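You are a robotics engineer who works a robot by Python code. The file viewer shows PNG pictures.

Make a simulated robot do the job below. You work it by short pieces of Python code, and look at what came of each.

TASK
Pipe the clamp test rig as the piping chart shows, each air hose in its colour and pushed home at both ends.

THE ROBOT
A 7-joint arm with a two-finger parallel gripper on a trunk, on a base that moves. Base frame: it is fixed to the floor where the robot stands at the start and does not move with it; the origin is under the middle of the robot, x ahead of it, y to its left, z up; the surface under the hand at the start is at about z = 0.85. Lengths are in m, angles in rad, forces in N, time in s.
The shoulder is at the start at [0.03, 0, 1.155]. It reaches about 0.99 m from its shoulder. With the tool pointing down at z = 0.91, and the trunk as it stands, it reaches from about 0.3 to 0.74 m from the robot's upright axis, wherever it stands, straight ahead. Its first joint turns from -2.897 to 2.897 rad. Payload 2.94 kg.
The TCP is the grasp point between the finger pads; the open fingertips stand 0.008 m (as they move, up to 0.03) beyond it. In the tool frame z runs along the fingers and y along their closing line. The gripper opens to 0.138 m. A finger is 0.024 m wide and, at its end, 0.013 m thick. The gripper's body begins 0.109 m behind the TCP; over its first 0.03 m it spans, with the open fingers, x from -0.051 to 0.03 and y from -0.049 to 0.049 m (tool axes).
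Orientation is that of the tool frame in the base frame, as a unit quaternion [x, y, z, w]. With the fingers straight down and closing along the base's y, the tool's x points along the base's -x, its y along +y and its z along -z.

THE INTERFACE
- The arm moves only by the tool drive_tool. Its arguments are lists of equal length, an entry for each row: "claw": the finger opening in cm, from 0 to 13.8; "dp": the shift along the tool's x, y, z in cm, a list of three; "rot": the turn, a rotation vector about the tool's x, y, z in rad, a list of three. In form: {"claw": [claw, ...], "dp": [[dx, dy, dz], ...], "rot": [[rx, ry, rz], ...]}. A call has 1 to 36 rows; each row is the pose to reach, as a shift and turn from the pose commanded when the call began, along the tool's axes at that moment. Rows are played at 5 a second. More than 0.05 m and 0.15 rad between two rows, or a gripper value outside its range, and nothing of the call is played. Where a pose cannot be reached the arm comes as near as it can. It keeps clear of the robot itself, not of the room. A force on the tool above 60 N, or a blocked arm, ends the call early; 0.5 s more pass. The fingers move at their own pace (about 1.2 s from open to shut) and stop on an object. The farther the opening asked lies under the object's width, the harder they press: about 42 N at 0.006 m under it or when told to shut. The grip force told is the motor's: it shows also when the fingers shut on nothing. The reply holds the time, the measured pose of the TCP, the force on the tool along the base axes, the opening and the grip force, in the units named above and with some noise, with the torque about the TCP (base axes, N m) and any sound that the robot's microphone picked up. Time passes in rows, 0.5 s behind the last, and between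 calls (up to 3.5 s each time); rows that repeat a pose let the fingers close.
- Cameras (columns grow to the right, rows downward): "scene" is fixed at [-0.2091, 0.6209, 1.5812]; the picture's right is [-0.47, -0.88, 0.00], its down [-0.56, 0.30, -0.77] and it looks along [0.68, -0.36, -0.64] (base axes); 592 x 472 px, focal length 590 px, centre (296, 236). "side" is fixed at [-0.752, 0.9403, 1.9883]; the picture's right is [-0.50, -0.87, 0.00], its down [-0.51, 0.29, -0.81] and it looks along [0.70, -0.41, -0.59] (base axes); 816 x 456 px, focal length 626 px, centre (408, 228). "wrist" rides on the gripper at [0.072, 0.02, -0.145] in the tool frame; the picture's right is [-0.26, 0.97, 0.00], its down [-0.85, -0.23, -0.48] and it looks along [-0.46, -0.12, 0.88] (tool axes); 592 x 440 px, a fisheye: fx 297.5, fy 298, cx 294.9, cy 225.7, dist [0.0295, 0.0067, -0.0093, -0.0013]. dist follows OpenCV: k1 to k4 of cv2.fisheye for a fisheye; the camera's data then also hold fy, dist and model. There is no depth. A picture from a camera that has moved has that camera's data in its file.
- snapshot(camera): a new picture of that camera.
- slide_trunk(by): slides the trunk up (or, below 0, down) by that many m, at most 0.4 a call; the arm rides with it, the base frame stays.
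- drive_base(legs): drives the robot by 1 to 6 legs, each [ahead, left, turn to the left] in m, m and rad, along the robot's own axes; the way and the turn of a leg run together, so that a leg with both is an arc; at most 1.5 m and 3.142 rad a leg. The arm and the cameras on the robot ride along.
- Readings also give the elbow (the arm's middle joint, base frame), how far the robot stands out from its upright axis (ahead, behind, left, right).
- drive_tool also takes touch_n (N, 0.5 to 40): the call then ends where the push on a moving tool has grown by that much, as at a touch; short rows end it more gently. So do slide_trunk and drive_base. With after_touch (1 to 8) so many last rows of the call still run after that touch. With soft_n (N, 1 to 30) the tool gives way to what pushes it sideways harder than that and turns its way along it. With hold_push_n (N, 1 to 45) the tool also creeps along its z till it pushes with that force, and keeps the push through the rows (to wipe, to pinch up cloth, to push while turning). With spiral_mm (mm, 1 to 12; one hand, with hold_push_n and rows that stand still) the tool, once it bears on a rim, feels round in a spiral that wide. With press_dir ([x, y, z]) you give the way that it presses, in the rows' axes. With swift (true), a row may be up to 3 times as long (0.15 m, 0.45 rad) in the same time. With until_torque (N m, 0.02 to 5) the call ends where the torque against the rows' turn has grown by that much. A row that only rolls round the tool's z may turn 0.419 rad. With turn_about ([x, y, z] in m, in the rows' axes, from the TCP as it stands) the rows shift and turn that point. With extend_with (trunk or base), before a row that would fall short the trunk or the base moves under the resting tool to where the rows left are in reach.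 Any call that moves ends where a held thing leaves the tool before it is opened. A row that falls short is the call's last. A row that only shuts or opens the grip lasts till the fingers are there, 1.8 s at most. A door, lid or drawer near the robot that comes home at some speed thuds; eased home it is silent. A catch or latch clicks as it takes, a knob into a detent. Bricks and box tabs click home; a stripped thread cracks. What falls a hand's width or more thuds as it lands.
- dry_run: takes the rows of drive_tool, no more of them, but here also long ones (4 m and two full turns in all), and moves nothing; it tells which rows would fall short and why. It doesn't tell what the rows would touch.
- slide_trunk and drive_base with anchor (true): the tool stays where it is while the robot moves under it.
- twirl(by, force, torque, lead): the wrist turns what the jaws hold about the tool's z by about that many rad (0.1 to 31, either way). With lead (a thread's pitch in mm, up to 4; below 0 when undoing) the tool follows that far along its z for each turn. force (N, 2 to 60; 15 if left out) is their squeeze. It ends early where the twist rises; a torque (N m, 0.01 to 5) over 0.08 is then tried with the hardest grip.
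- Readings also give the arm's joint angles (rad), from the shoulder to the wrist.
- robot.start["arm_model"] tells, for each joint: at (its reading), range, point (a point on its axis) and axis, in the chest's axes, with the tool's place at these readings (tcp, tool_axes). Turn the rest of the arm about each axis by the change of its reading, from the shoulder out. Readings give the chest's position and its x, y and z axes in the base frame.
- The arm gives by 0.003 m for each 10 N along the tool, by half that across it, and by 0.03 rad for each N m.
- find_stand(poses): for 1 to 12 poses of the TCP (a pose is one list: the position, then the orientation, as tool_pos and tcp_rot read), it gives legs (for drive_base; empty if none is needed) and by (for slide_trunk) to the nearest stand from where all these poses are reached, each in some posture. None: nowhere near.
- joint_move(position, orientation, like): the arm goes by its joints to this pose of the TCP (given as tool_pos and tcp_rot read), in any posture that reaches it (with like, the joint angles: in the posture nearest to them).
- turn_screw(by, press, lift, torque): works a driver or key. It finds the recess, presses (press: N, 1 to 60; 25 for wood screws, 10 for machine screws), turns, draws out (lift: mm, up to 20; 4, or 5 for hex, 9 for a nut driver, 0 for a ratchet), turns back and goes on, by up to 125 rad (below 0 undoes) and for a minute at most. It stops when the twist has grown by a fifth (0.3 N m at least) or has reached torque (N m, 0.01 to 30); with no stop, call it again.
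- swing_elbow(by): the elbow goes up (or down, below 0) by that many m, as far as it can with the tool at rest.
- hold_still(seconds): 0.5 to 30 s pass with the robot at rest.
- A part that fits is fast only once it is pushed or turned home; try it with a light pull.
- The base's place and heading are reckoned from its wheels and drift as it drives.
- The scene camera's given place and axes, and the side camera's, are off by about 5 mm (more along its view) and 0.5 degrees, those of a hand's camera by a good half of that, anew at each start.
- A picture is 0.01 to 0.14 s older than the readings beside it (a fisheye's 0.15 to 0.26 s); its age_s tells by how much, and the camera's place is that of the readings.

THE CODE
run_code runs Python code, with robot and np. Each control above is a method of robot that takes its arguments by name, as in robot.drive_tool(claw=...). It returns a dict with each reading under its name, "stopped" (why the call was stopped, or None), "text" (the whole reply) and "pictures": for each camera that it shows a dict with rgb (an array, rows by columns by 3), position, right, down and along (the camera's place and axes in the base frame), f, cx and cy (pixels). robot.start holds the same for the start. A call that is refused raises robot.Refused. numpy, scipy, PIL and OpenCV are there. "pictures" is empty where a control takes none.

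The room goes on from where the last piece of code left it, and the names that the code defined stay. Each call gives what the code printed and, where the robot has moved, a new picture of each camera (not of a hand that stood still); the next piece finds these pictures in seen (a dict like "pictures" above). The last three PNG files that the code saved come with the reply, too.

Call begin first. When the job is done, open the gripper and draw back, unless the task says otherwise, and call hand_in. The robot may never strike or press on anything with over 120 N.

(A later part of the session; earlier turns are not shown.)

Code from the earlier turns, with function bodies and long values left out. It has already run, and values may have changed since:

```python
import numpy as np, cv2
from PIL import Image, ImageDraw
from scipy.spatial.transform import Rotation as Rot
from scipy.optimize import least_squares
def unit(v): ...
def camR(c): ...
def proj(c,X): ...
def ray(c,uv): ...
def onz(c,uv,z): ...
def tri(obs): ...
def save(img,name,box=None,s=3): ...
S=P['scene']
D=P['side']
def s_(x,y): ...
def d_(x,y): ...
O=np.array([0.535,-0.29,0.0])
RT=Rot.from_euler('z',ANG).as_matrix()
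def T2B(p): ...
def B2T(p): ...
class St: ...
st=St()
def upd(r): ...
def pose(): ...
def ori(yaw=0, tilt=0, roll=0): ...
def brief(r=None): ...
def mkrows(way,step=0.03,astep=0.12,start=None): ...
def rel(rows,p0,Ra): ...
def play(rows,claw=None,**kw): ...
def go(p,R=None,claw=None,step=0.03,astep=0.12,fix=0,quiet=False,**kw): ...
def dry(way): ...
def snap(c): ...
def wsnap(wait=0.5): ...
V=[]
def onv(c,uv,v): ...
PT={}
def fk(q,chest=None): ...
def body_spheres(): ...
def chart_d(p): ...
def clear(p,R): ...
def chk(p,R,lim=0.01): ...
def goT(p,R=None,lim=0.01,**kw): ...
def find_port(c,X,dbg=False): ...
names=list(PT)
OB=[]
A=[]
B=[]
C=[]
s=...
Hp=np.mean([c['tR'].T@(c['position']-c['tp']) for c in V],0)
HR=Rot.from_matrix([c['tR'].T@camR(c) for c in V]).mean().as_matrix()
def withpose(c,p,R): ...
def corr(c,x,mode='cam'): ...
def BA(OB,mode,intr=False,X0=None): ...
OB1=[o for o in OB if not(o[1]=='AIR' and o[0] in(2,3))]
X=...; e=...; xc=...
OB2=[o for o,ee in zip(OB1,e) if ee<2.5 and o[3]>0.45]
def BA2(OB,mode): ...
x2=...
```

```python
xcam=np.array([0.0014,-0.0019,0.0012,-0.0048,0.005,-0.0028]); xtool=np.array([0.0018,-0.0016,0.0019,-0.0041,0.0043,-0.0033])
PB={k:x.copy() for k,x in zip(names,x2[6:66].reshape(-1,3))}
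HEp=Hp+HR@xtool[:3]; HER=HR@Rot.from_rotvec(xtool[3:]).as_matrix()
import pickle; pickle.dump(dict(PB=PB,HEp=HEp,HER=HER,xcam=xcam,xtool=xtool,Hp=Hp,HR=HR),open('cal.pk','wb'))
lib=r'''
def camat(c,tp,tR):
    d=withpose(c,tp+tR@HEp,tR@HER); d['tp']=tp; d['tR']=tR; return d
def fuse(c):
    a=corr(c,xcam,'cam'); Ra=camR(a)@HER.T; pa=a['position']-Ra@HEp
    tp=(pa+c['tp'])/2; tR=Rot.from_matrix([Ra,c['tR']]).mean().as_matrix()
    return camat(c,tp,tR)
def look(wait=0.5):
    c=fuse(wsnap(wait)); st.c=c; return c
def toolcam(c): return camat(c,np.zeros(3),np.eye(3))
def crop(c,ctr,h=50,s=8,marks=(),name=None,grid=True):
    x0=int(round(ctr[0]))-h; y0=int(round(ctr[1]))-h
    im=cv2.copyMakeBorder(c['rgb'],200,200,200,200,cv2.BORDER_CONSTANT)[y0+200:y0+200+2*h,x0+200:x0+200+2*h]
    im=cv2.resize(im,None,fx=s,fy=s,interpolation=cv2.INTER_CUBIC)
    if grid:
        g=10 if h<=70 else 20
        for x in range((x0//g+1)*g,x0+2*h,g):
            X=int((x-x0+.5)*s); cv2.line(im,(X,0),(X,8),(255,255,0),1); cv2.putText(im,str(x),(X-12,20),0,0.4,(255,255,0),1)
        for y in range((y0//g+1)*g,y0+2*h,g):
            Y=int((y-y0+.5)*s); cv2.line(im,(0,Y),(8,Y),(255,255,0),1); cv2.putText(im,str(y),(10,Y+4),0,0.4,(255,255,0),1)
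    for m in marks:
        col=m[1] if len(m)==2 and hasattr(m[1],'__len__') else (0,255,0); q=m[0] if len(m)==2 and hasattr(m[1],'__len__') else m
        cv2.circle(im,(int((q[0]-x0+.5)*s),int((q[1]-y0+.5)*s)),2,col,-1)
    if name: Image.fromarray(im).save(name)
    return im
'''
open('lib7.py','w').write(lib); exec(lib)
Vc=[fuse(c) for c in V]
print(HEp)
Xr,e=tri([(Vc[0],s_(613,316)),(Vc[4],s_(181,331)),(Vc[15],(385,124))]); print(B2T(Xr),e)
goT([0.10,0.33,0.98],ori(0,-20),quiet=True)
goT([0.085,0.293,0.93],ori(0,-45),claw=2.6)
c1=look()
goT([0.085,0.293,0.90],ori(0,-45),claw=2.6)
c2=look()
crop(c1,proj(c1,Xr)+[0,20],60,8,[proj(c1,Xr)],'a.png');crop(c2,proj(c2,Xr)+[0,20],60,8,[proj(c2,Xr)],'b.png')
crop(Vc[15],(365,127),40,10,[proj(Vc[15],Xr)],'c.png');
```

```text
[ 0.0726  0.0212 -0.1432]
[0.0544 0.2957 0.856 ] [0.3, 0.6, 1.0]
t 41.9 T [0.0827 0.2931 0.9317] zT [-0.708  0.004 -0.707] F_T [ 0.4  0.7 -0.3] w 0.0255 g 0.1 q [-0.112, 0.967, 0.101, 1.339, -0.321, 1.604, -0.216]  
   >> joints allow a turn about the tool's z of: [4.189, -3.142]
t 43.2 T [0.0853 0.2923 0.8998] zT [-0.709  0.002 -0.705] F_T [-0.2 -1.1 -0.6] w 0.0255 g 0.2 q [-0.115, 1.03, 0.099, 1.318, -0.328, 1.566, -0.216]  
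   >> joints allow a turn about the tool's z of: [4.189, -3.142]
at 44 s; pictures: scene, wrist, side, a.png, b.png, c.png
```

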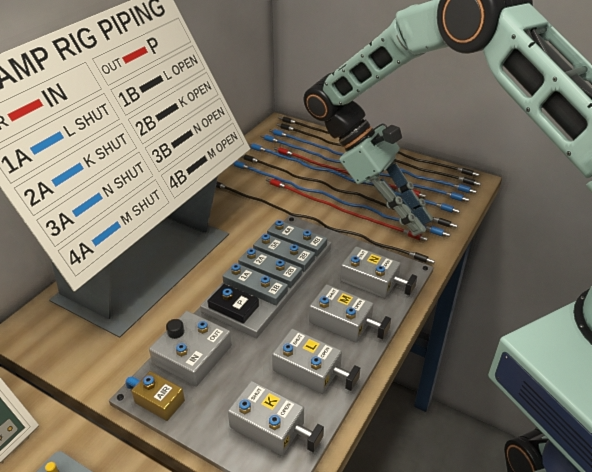

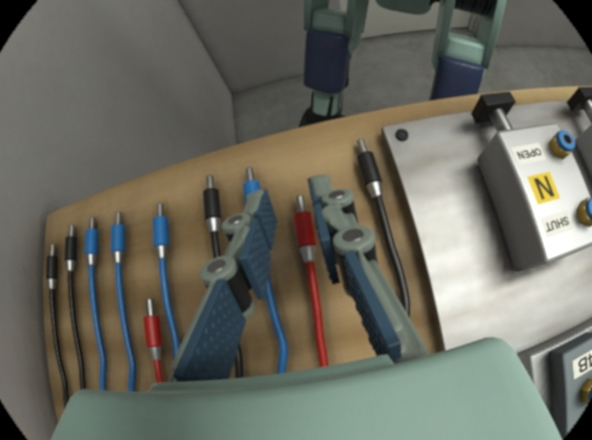

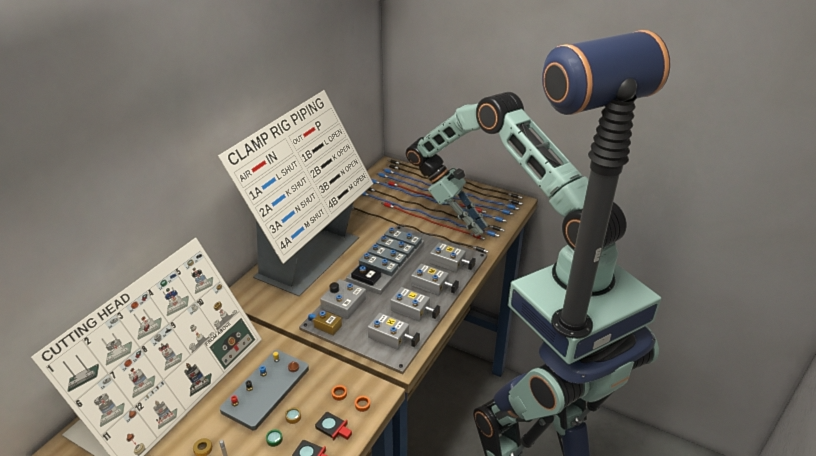

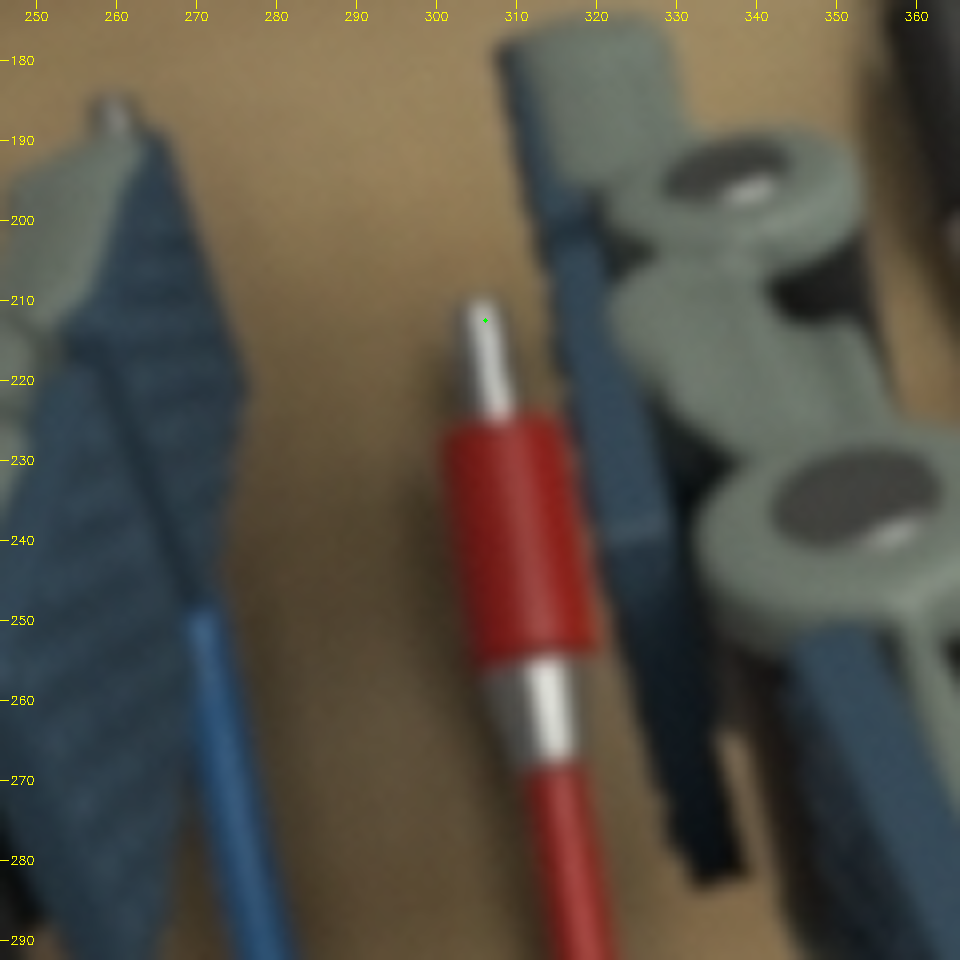

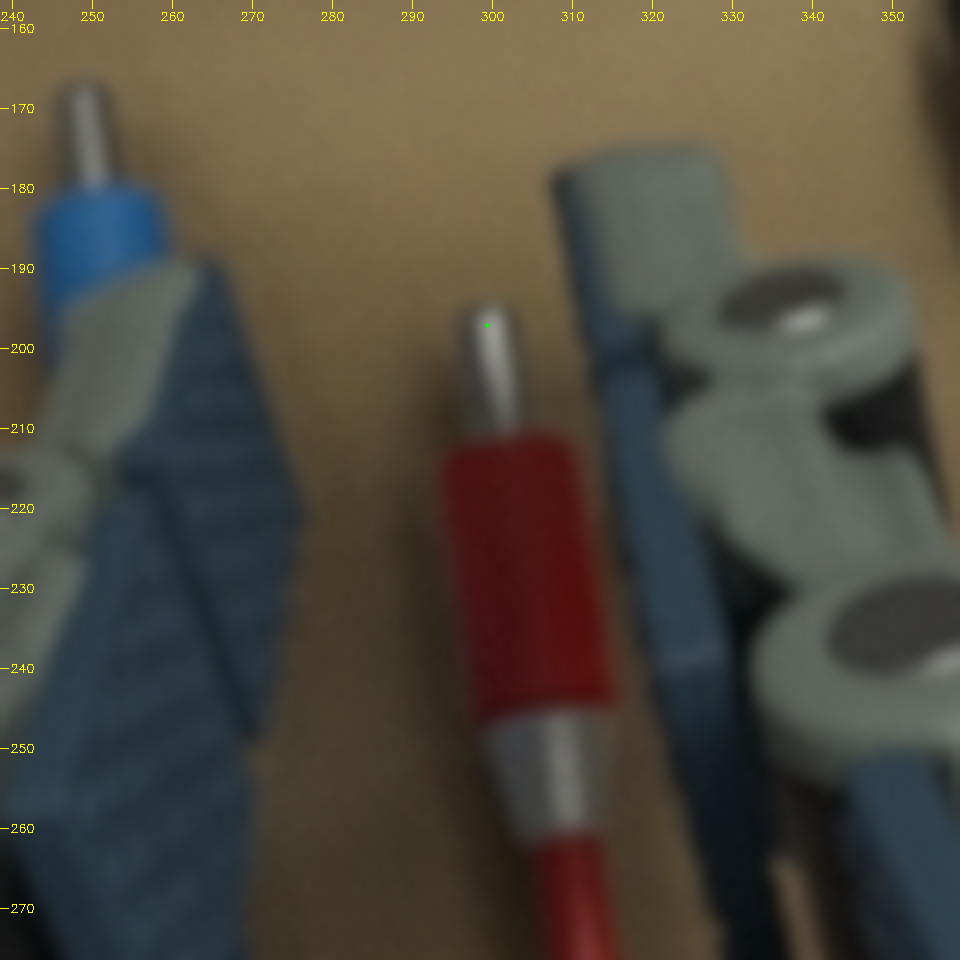

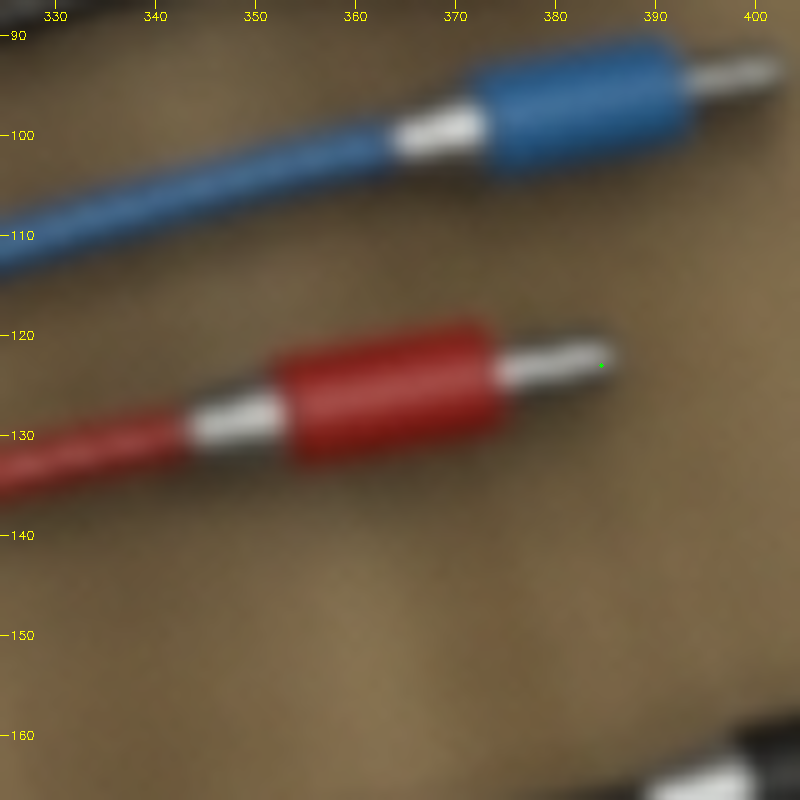

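```python
pp=[]
for a,b,c in [((299.3,194.7),(305.7,209.8),(386.3,122.2)),((301.8,211.5),(308,224.8),(374.2,124)),((306.8,245.8),(312.5,255),(352.8,127.6)),((309.2,261),(314.7,268),(343.3,129.5))]:
    X,e=tri([(c2,a),(c1,b),(Vc[15],c)]); pp.append(X); print(B2T(X),e,B2T(onz(c2,a,0.856)))
print(np.linalg.norm(np.diff(pp,axis=0),axis=1))
print('dia',np.linalg.norm(onz(c2,(298.3,247),0.856)-onz(c2,(315.5,244.8),0.856)))
tc=toolcam(c2)
def onplane(c,uv,n,d):
    r=ray(c,uv); n=np.array(n,float); return c['position']+r*(d-n@c['position'])/(n@r)
print('left +x',onplane(tc,(266,189),[1,0,0],0.012),'left -x',onplane(tc,(276.5,221),[1,0,0],-0.012),'right +x',onplane(tc,(307.5,178),[1,0,0],0.012))
print('left +x',onplane(tc,(266,189),[0,1,0],-0.01275),'left -x',onplane(tc,(276.5,221),[0,1,0],-0.01275))
```

```text
[0.0527 0.296  0.8574] [0.5, 0.3, 0.0] [0.0525 0.296  0.856 ]
[0.0661 0.2954 0.8583] [0.3, 0.7, 0.4] [0.0654 0.2953 0.856 ]
[0.0904 0.2939 0.8582] [0.7, 0.5, 0.1] [0.0903 0.294  0.856 ]
[0.1008 0.2935 0.8582] [0.8, 0.7, 0.0] [0.1009 0.2936 0.856 ]
[0.0134 0.0243 0.0105]
dia 0.011900263163848939
left +x [ 0.012  -0.0128  0.027 ] left -x [-0.012  -0.0133  0.0291] right +x [0.012  0.0135 0.0279]
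left +x [ 0.0121 -0.0127  0.0266] left -x [-0.0107 -0.0127  0.0264]
at 44 s; pictures: none, as the robot has not moved
```

```python
lib=r'''
UP=np.array([0,0,1.])
CORNER=np.array([-0.012,0,0.0275])
STEM=0.013; SLV=0.024; GRIPAT=0.014
def pickR(d,tilt=45,roll=0):
    d=unit(d); y=unit(np.cross(d,UP)); up=np.cross(y,d)
    Rr=Rot.from_rotvec(d*np.radians(roll)).as_matrix(); y=Rr@y; up=Rr@up
    t=np.radians(tilt)
    z=d*np.sin(t)-up*np.cos(t); x=d*np.cos(t)+up*np.sin(t)
    return np.stack([x,y,z],1)
def pickpose(front,d,h,tilt=45,roll=0,at=None):
    # front: centre of the sleeve's front face; h: height of the finger corner over the plug's axis
    R=pickR(d,tilt,roll); d=unit(d); up=np.cross(R[:,1],d)
    return front-d*(GRIPAT if at is None else at)+up*h-R@CORNER,R
def shift(v,n=None,step=0.002,claw=None,quiet=False,extra=0,**kw):
    if claw is not None: st.claw=claw
    v=np.array(v,float); R=pose()[1]
    n=n or max(1,int(np.ceil(np.linalg.norm(v)/step)))
    dp=[list(map(float,R.T@v*100*i/n)) for i in range(1,n+1)]; dp+=[dp[-1]]*extra
    r=upd(robot.drive_tool(claw=[st.claw]*len(dp),dp=dp,rot=[[0,0,0]]*len(dp),**kw))
    if not quiet: brief(r)
    return r
def grip(w,n=3,quiet=False):
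    st.claw=w
    r=upd(robot.drive_tool(claw=[w]*n,dp=[[0,0,0]]*n,rot=[[0,0,0]]*n))
    if not quiet: brief(r)
    return r
def cornerz():
    p,R=pose(); return (p+R@CORNER)[2]
'''
open('lib8.py','w').write(lib); exec(lib)
front=onz(c2,(301.8,211.5),0.857); d=unit(onz(c2,(299.3,194.7),0.857)-onz(c2,(309.2,261),0.857))
print(B2T(front),RT.T@d, np.linalg.det(pickR(d)), Rot.from_matrix(pickR(d).T@ori(0,-45)).as_rotvec())
p,R=pickpose(front,d,0.012)
go(p,R,claw=2.0,fix=1)
c3=look()
print(B2T(pose()[0]),B2T(c3['tp']),B2T(p))
tc=toolcam(c3)
crop(c3,(295,225),60,8,[proj(c3,front),proj(c3,front+d*STEM),proj(c3,front-d*SLV),(proj(tc,CORNER),(255,0,255))],'a.png');
```

```text
[0.0657 0.2954 0.857 ] [-0.9988  0.0492  0.    ] 1.0 [ 0.0348  0.     -0.0348]
t 45.1 T [0.0904 0.2932 0.896 ] zT [-0.702  0.033 -0.711] F_T [-0.1 -0.4 -0.7] w 0.0195 g 0.1 q [-0.108, 1.049, 0.096, 1.285, -0.3, 1.576, -0.187]  
   >> joints allow a turn about the tool's z of: [4.014, -3.316]
[0.0917 0.2939 0.8986] [0.0905 0.2935 0.8977] [0.0907 0.2942 0.8969]
at 46 s; pictures: scene, wrist, side, a.png
```

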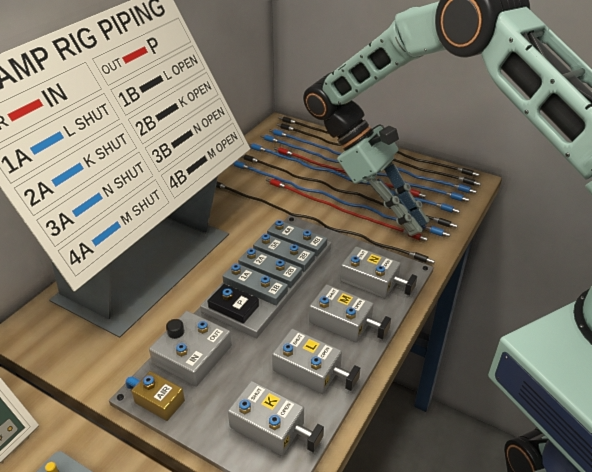

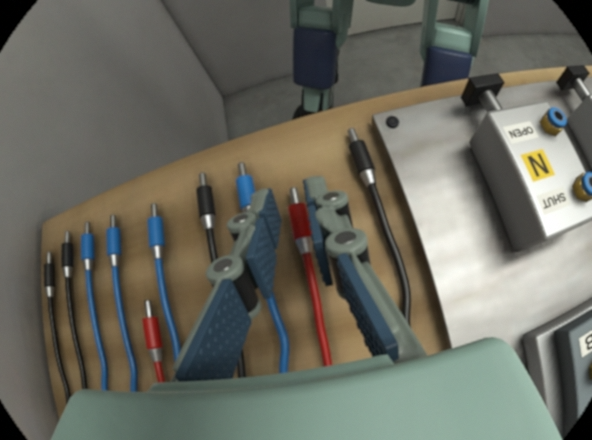

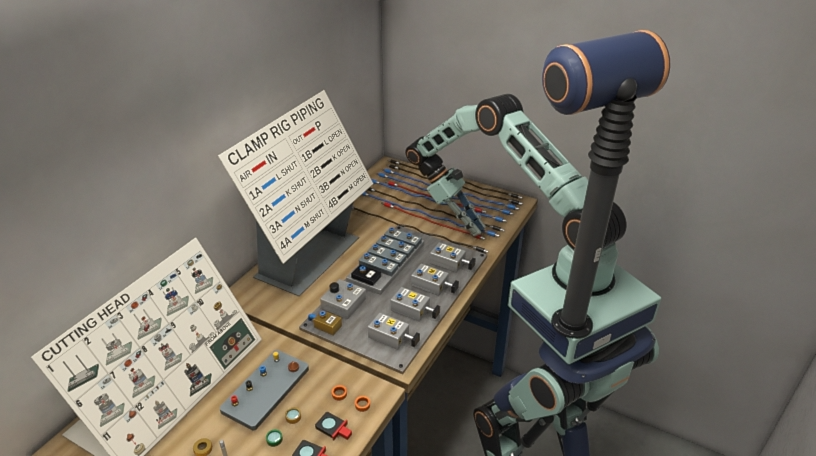

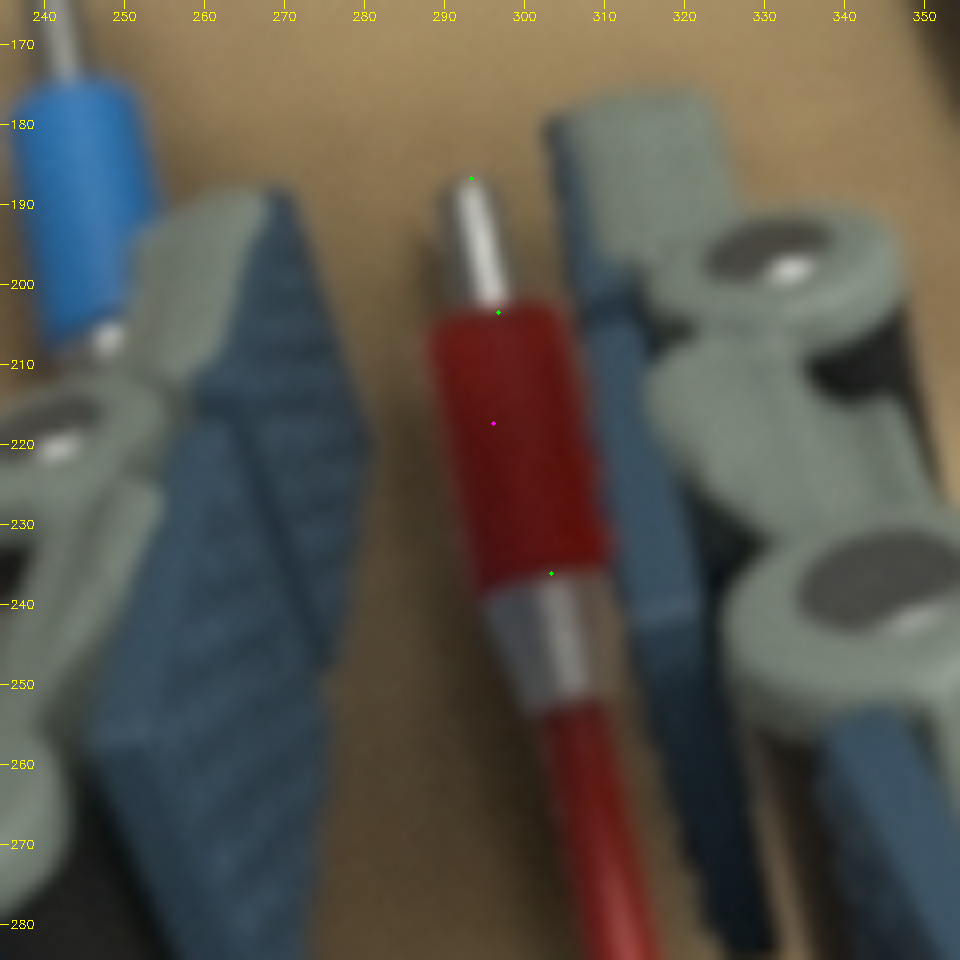

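```python
r=shift([0,0,-0.024],step=0.0015,touch_n=3)
print(r['text']); print('corner z',cornerz())
c4=look(); print(st.r['contact_force'],(c4['tp']+c4['tR']@CORNER)[2])
crop(c4,(295,225),60,8,[proj(c4,front),proj(c4,front+d*STEM),proj(c4,front-d*SLV),(proj(tc,CORNER),(255,0,255))],'a.png');
```

```text
t 49.0 T [0.0911 0.2941 0.8792] zT [-0.704  0.03  -0.709] F_T [-1.  -0.1  1.2] w 0.0195 g 0.1 q [-0.112, 1.084, 0.093, 1.271, -0.3, 1.557, -0.182] STOP stopped in row 14: the force on the tool changed by as much as was asked; the commanded pose now lies on the row's line, as far along as the tool got
   >> joints allow a turn about the tool's z of: [4.014, -3.316] | stopped in row 14: the force on the tool changed by as much as was asked; the commanded pose now lies on the row's line, as far along as the tool got
t: 49.0
tool_pos: [0.4601, 0.0086, 0.8792]
tcp_rot: [-0.228, 0.896, -0.096, -0.369]
contact_force: [-0.8, -0.6, 1.2]
torque: [0.01, 0.0, -0.02]
width: 0.0195
grasp_force: 0.1
joint angles: [-0.112, 1.084, 0.093, 1.271, -0.3, 1.557, -0.182]
elbow: [0.3604, 0.0403, 1.2943]
joints allow a turn about the tool's z of: [4.014, -3.316]
trunk travel left (down, up): [-0.376, 0.078]
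robot x, y, heading: [0.0016, -0.0008, -0.003]
stands out: [0.687, 0.283, 0.283, 0.283]
chest position: [0.0015, -0.0009, 1.1556]
chest axes: [[1.0, 0.0, 0.0], [0.0, 1.0, 0.0], [0.0, 0.0, 1.0]]
stopped in row 14: the force on the tool changed by as much as was asked; the commanded pose now lies on the row's line, as far along as the tool got
corner z 0.8512355292113296
[-0.1, 0.3, 0.3] 0.8516271293264707
at 49 s; pictures: scene, wrist, side, a.png
```

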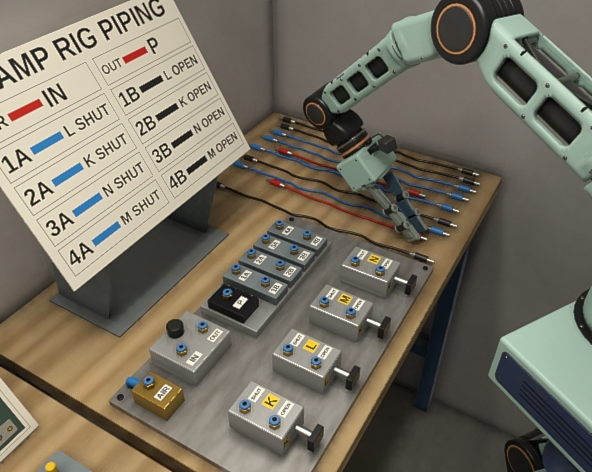

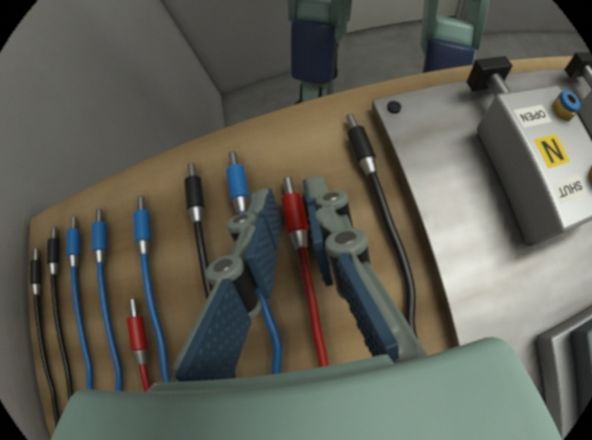

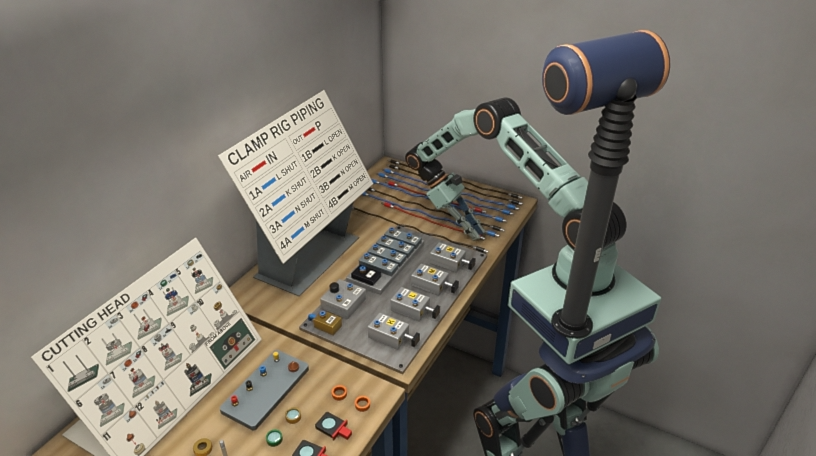

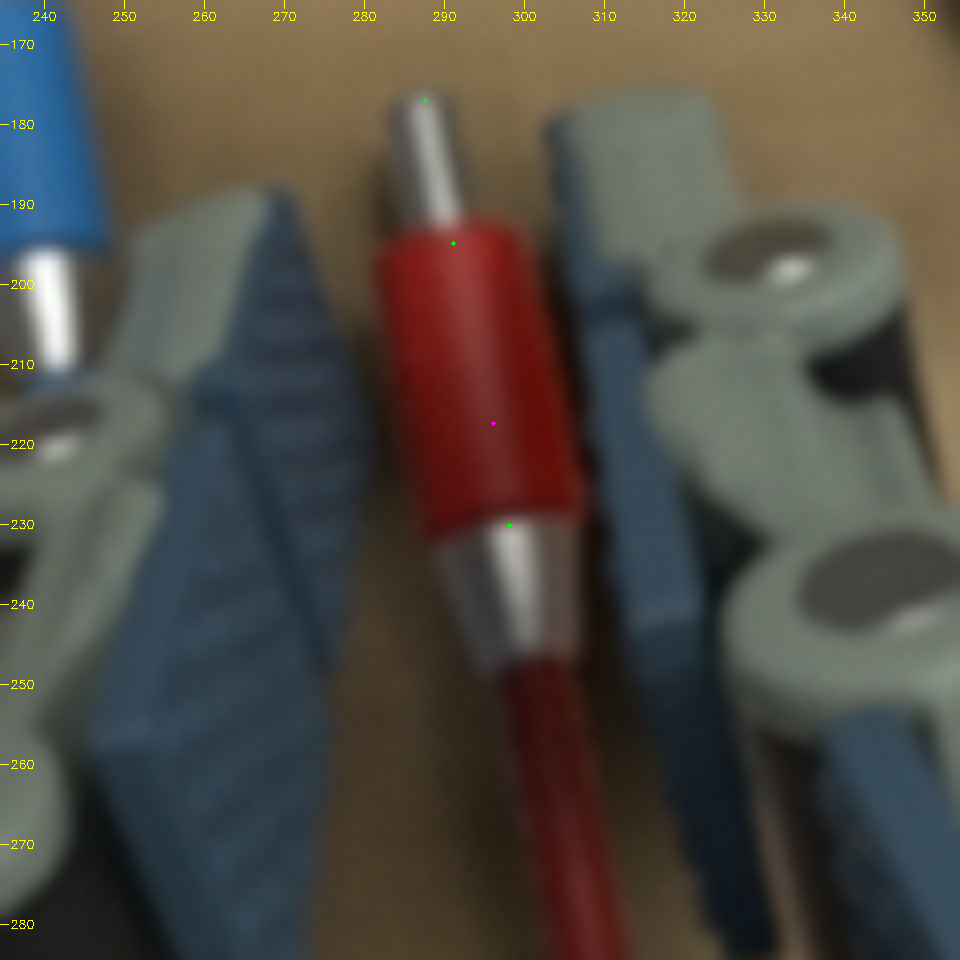

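```python
grip(0,4)
c5=look()
shift([0,0,0.03],step=0.006)
c6=look()
shift([0,0,0.10],step=0.015)
c7=look()
Image.fromarray(np.hstack([crop(c,(295,215),45,6) for c in (c5,c6,c7)])).save('a.png')
```

```text
t 50.8 T [0.0911 0.2941 0.8792] zT [-0.703  0.029 -0.711] F_T [-0.5 -0.5  0.1] w 0.0129 g 41.6 q [-0.112, 1.084, 0.093, 1.271, -0.3, 1.555, -0.182]  
   >> mean force: [-0.13, -0.06, 0.14] | joints allow a turn about the tool's z of: [4.014, -3.316]
t 52.7 T [0.0901 0.2946 0.9088] zT [-0.703  0.029 -0.711] F_T [ 0.   0.6 -1. ] w 0.0129 g 41.7 q [-0.112, 1.025, 0.094, 1.29, -0.297, 1.593, -0.192]  
   >> joints allow a turn about the tool's z of: [4.014, -3.316]
t 55.0 T [0.0906 0.2945 1.0094] zT [-0.709  0.032 -0.705] F_T [0.4 0.8 0.3] w 0.0129 g 42.0 q [-0.11, 0.866, 0.096, 1.285, -0.288, 1.761, -0.236]  
   >> joints allow a turn about the tool's z of: [4.014, -3.142]
at 56 s; pictures: scene, wrist, side, a.png
```

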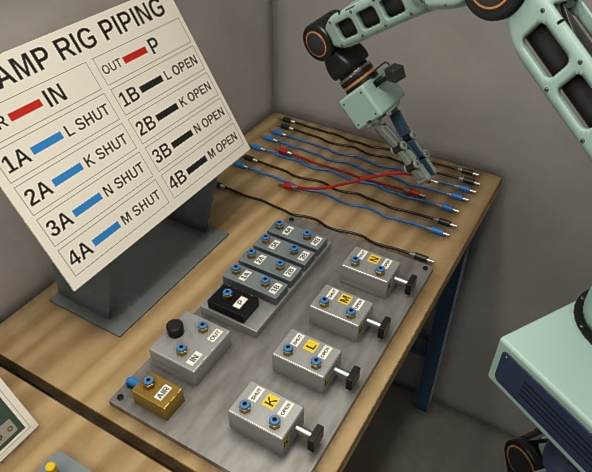

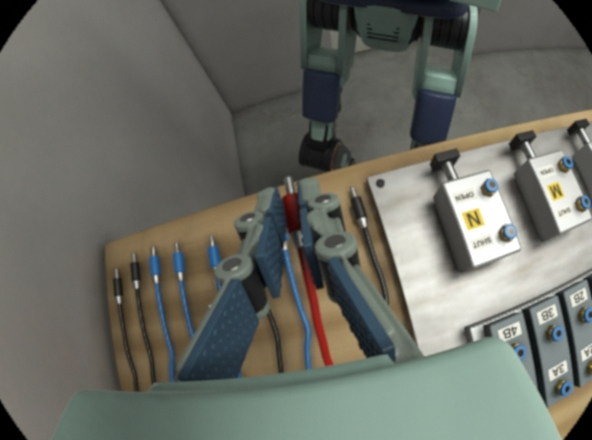

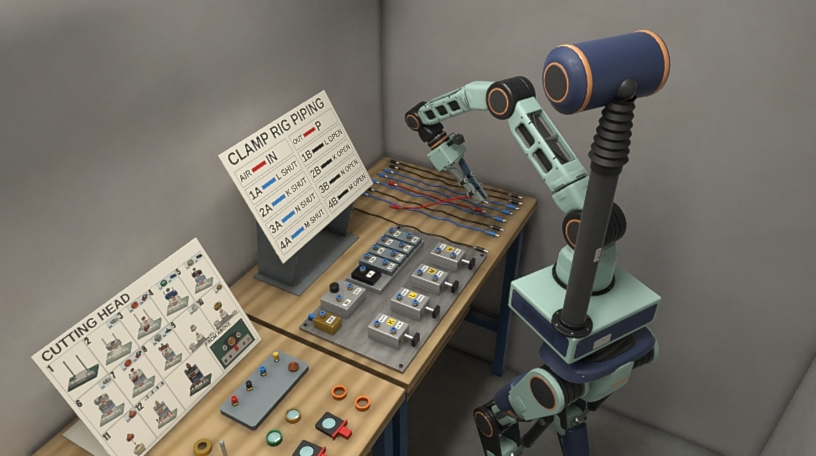

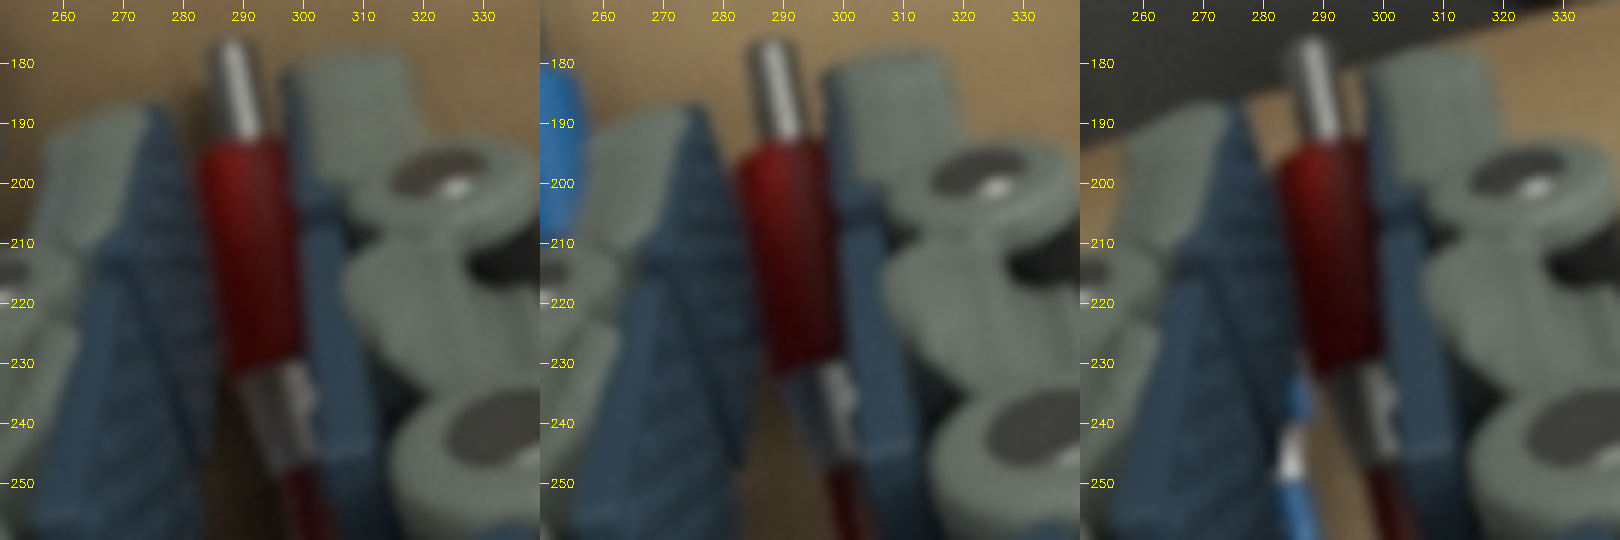

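```python
def inhand(c,uvtip,z=0.857):
    tip=onz(c,uvtip,z); R=c['tR']
    dh=unit(np.cross(UP,R[:,1]))
    return R.T@(tip-c['tp']),R.T@dh
st.tip,st.ax=inhand(c5,(287.7,176.3)); print(st.tip,st.ax)
goT([0.12,0.29,1.12],ori(0,-20),step=0.02)
s1=snap('scene'); d1=snap('side')
goT([0.16,0.29,1.2],ori(0,0),step=0.02)
look()
save(s1['rgb'],'a.png',(200,0,560,300),3)
```

```text
[0.0112 0.0005 0.0429] [ 0.7106 -0.      0.7036]
t 57.2 T [0.1201 0.2903 1.1202] zT [-0.334  0.    -0.943] F_T [ 0.5 -0.2 -0.1] w 0.0129 g 41.6 q [-0.017, 0.483, 0.154, 1.424, -0.194, 1.559, -0.34]  
   >> joints allow a turn about the tool's z of: [4.189, -3.316]
t 58.7 T [0.1596 0.2893 1.1998] zT [-0.006  0.002 -1.   ] F_T [ 0.7 -0.1 -0.2] w 0.0129 g 41.6 q [0.054, 0.316, 0.182, 1.401, -0.058, 1.436, -0.421]  
   >> joints allow a turn about the tool's z of: [3.491, -3.316]
at 59 s; pictures: scene, wrist, side, a.png
```

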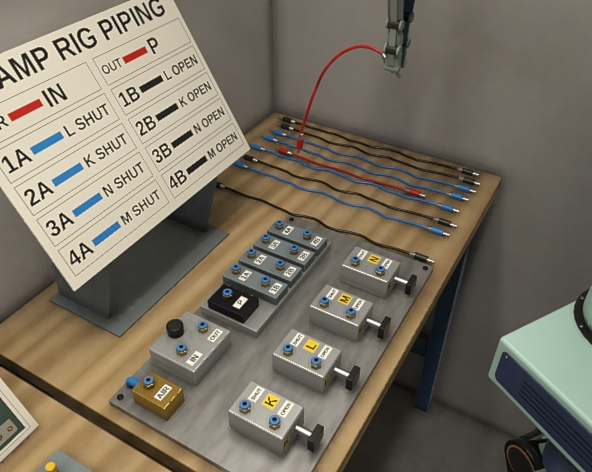

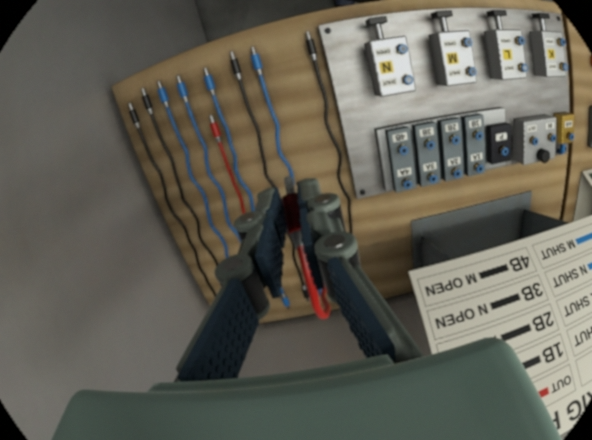

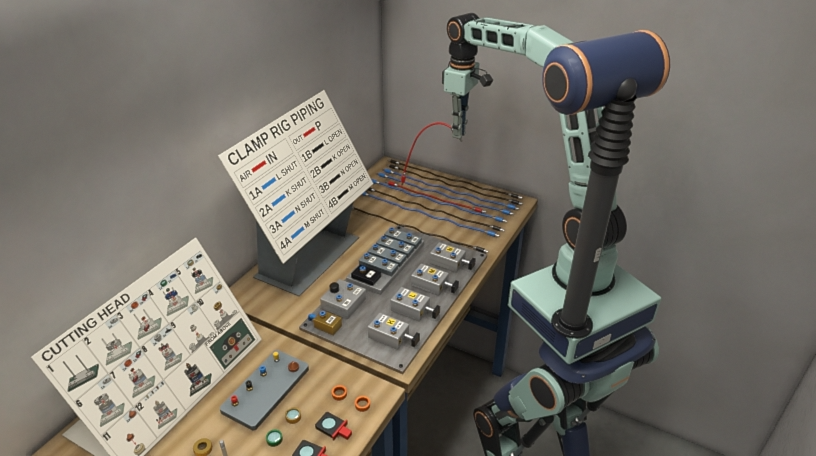

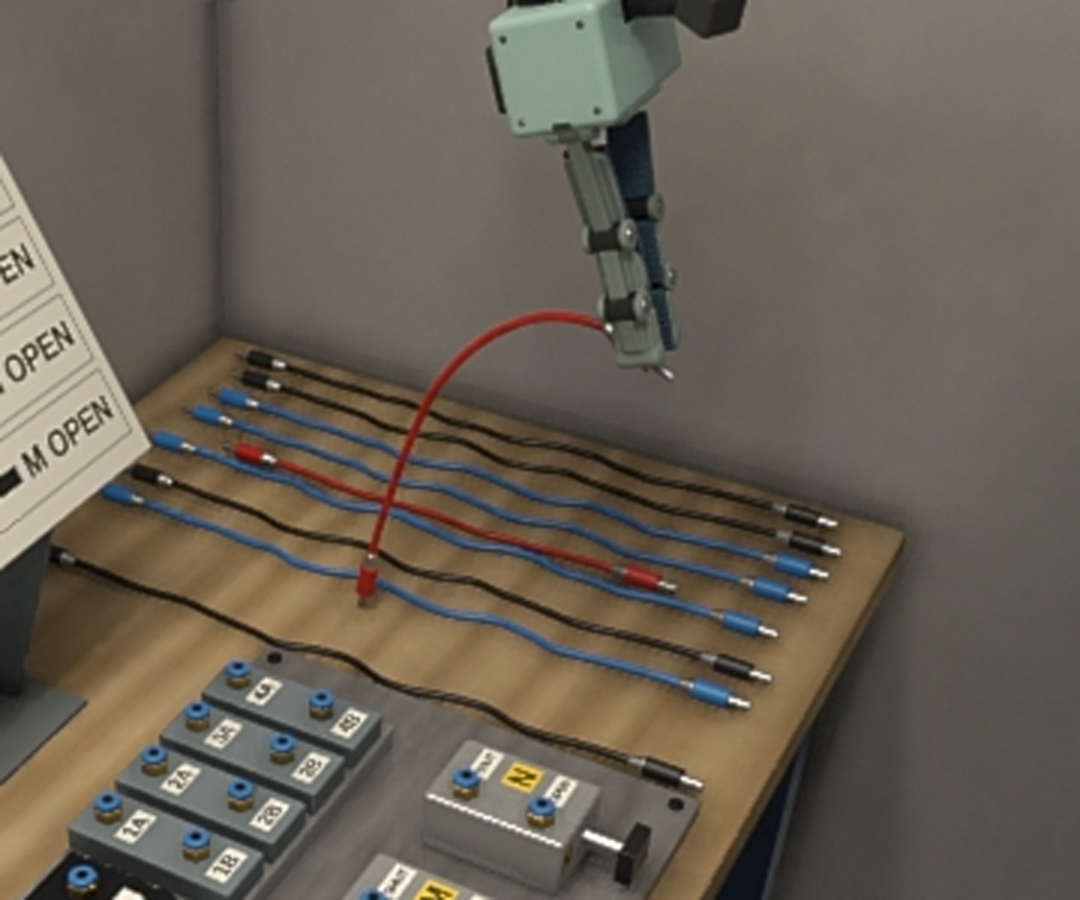

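```python
def calfix(c,extra=[]):
    x=np.zeros(6)
    for it in range(3):
        cc=corr(c,x); ob=[]
        for k in names:
            f=find_port(cc,PB[k])
            if f is not None and k!='AIR': ob.append((PB[k],f[0]))
        ob+=extra
        s=least_squares(lambda x:np.concatenate([(proj(corr(c,x),X)-uv)/0.3 for X,uv in ob]+[x/np.array([.005,.005,.01,.009,.009,.009])]),x,loss='soft_l1',x_scale=1e-3); x=s.x
    print(len(ob),x,np.abs(s.fun[:-6]).mean()*0.3); return x
xS=calfix(S); xD=calfix(D)
def scene(): return corr(snap('scene'),xS)
def side(): return corr(snap('side'),xD)
sc=scene(); sd=side()
p,R=pose()
im=sc['rgb'].astype(float); m=(im[...,0]-im[...,1]>60)&(im[...,0]>1.8*im[...,1]); m[150:]=0; m[:,:290]=0
ys,xs=np.nonzero(m)
H=np.array([onv(sc,(x,y),0.29) for x,y in zip(xs,ys)])[:,[0,2]]
rear=B2T(p+R@(st.tip-st.ax*0.047)); ax=RT.T@R@st.ax
def elastica(L,a,b,th0,n=40,plug=0.047,init=None):
    # a: w/EI, b: plug weight/EI ; th angle from up toward +s
    ds=L/n
    def shape(th):
        x=np.concatenate([[0],np.cumsum(np.sin(th)*ds)]); z=np.concatenate([[0],np.cumsum(np.cos(th)*ds)]); return x,z
    def E(th):
        k=np.diff(np.concatenate([[th0],th])); wts=np.ones(n); wts[0]=2
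        x,z=shape(th)
        return 0.5*(wts*k*k).sum()/ds+a*((z[1:]+z[:-1])/2).sum()*ds+b*(z[-1]+np.cos(th[-1])*plug*0.45)
    from scipy.optimize import minimize
    s=minimize(E,np.linspace(th0,2.9,n) if init is None else init,method='BFGS'); th=s.x
    x,z=shape(th); return np.stack([np.append(x,x[-1]+np.sin(th[-1])*plug),np.append(z,z[-1]+np.cos(th[-1])*plug)],1),th
th0=np.arctan2(-ax[0],-ax[2])
print(rear,np.degrees(th0),H[np.argmax(H[:,1])],H[np.argmin(H[:,1])],onv(sc,(299.5,154),0.29))
from scipy.spatial import cKDTree
for a,b in [(500,50),(1000,50),(1000,100),(1500,100),(2000,100),(1000,200),(500,200)]:
    c_,th=elastica(0.285,a,b,th0); c_=c_+rear[[0,2]]
    dense=np.concatenate([np.linspace(c_[i],c_[i+1],10) for i in range(len(c_)-1)])
    print(a,b,cKDTree(dense).query(H)[0].mean().round(4),c_[-1],np.degrees(th[-1]).round())
save(sc['rgb'],'a.png',(280,20,420,170),6)
```

```text
19 [-0.0017  0.0008  0.0058  0.0001  0.0108  0.0026] 0.07490102049001061
12 [ 0.0004 -0.0004 -0.0045 -0.0038  0.0008 -0.0051] 0.11642123316015093
[0.1816 0.2899 1.1901] 45.61605202475418 [0.2084 1.2018] [0.3359 0.9661] [0.3346 0.29   0.955 ]
500 50 0.0145 [0.3599 0.9671] 165.0
1000 50 0.0099 [0.3152 0.9362] 172.0
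1000 100 0.0179 [0.2963 0.9275] 176.0
1500 100 0.0279 [0.2784 0.9167] 177.0
2000 100 0.0349 [0.266  0.9095] 178.0
1000 200 0.0278 [0.2759 0.9174] 178.0
500 200 0.0185 [0.2914 0.928 ] 178.0
at 60 s; pictures: a.png
```

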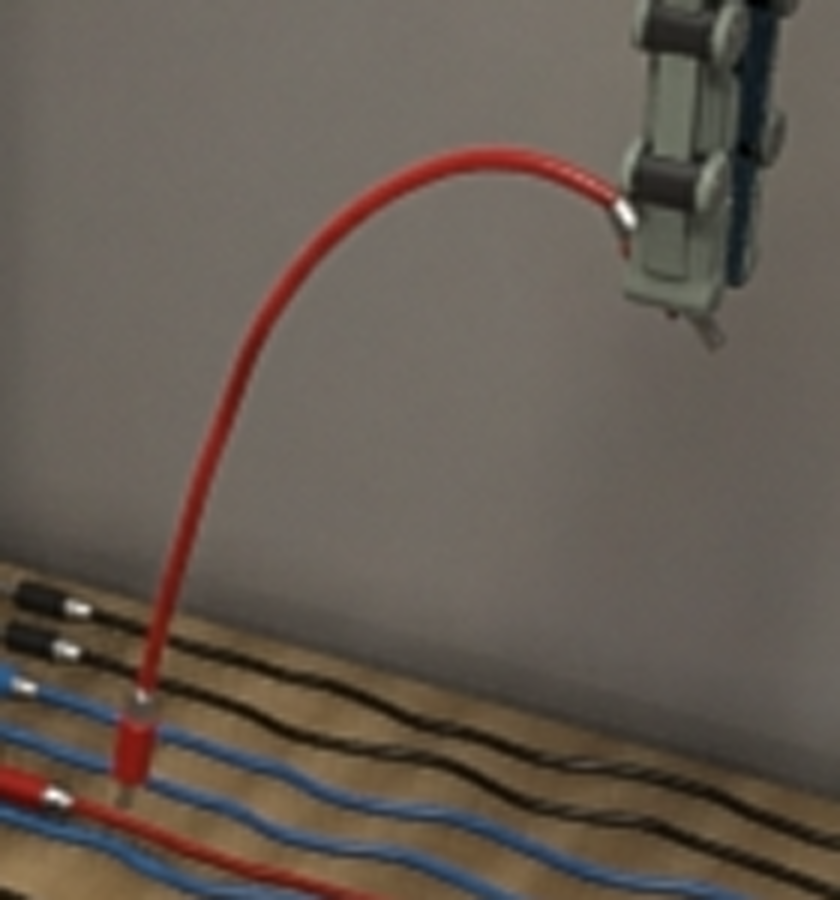

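```python
goT([0.18,0.30,1.14],ori(0,45),step=0.02,astep=0.08)
c8=look(1.5)
sc=scene(); sd=side()
save(sc['rgb'],'a.png',(260,20,460,220),5)
print(B2T(c8['tp']+c8['tR']@st.tip),RT.T@c8['tR']@st.ax)
```

```text
t 62.1 T [0.1806 0.2986 1.1409] zT [ 0.708 -0.007 -0.706] F_T [ 0.   0.2 -0.3] w 0.0129 g 41.6 q [0.286, 0.017, 0.171, 2.201, 1.089, 0.506, -1.539]  
   >> joints allow a turn about the tool's z of: [4.538, -1.396]
[0.2027 0.2999 1.1005] [-0.0041 -0.0056 -1.    ]
at 64 s; pictures: scene, wrist, side, a.png
```

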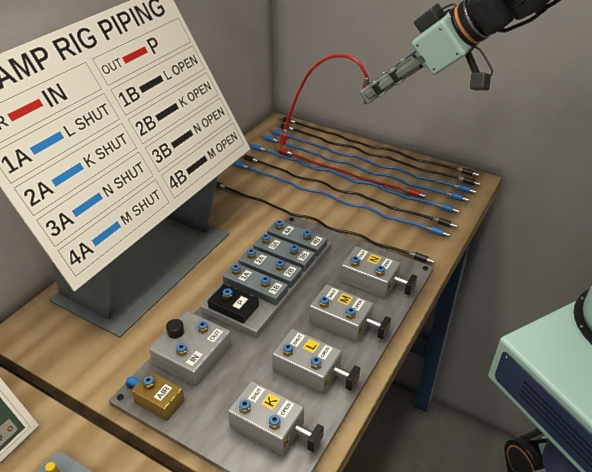

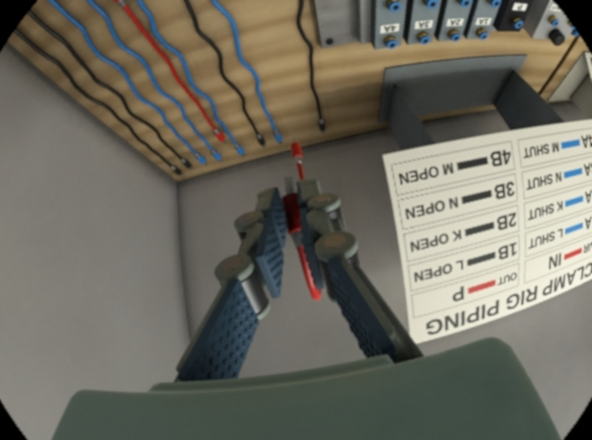

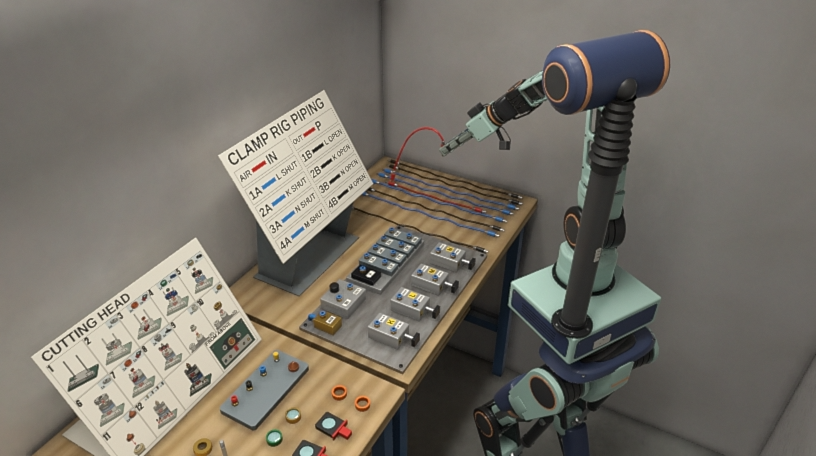

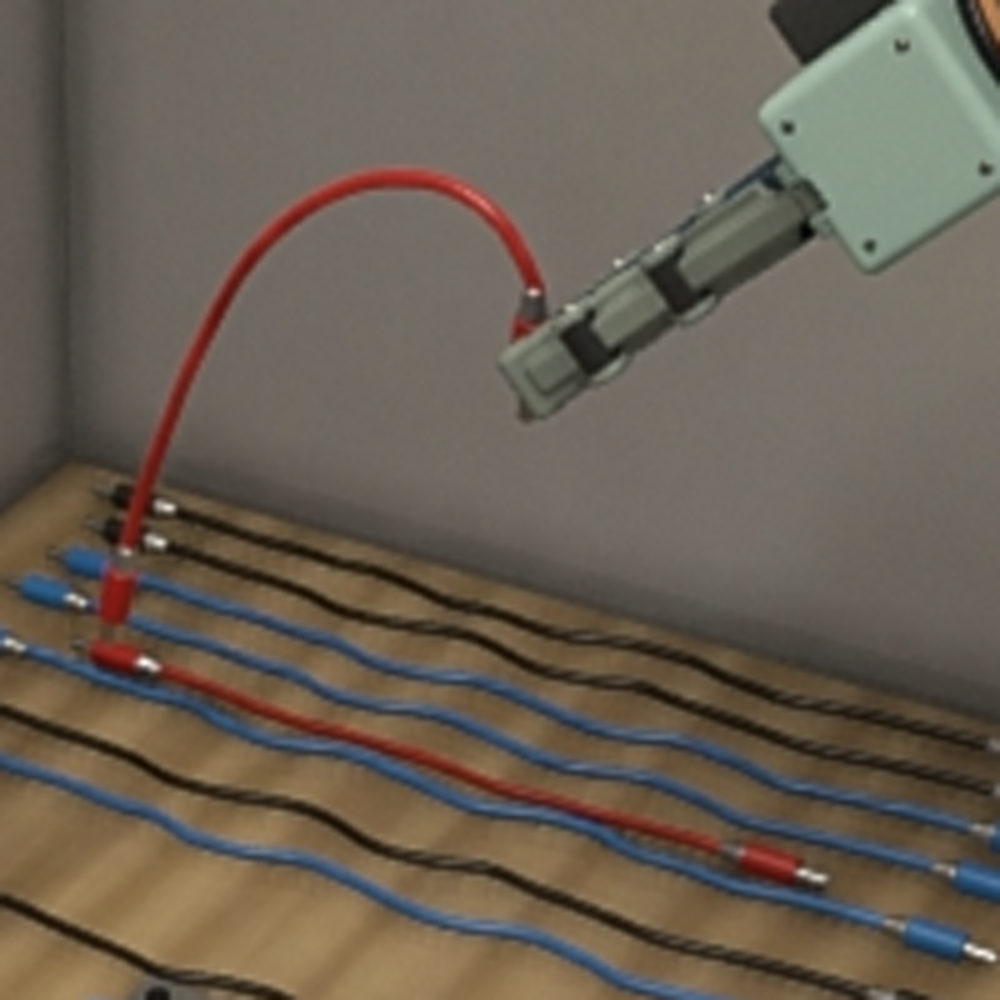

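```python
lib=r'''
def ortho(c,z,ur=(-0.02,0.42),vr=(0.30,0.95),res=0.0005,grid=0.05):
    us=np.arange(ur[1],ur[0],-res); vs=np.arange(vr[1],vr[0],-res)
    Vv,U=np.meshgrid(vs,us)
    X=O+np.stack([U.ravel(),Vv.ravel(),np.full(U.size,z)],1)@RT.T
    uv=proj(c,X).astype(np.float32).reshape(U.shape+(2,))
    im=cv2.remap(c['rgb'],uv[...,0],uv[...,1],cv2.INTER_CUBIC)
    for u in np.arange(np.ceil(ur[0]/grid)*grid,ur[1],grid):
        y=int((ur[1]-u)/res); cv2.putText(im,'%.2f'%u,(2,y+4),0,0.45,(255,255,0),1)
        for v in np.arange(np.ceil(vr[0]/grid)*grid,vr[1],grid):
            x=int((vr[1]-v)/res); cv2.circle(im,(x,y),1,(255,255,0),-1); cv2.putText(im,'%.2f'%v,(x-16,12),0,0.45,(255,255,0),1)
    return im
'''
open('lib9.py','w').write(lib); exec(lib)
for nm,o in {'screw':[(0,(745,229)),(1,(374,311)),(4,(285,198))],'Mtop':[(1,(848,428)),(4,(906,318)),(0,(1168,366))],'4Btop':[(1,(563,601)),(0,(908,513)),(5,(609,189))][:2],'knob':[(2,(800,683)),(4,(1271,598)),(5,(613,854))],'base':[(1,(999,484)),(4,(1090,410)),(5,(761,660))]}.items():
    X,e=tri([(Vc[i],s_(*uv)) for i,uv in o]); print(nm,B2T(X),e)
Image.fromarray(ortho(corr(S,xS),0.897,vr=(0.3,1.05),res=0.0006)).save('a.png')
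Image.fromarray(ortho(Vc[2],0.859,vr=(0.5,1.2),res=0.0006)).save('b.png')
```

```text
screw [0.027  0.379  0.8625] [0.2, 0.5, 0.4]
Mtop [0.1415 0.5937 0.9009] [0.8, 0.3, 0.7]
4Btop [0.1999 0.4307 0.8912] [0.5, 0.4]
knob [0.2913 0.7403 0.9092] [1.2, 1.0, 0.6]
base [0.1979 0.6662 0.8781] [1.0, 1.3, 0.4]
at 64 s; pictures: a.png, b.png
```

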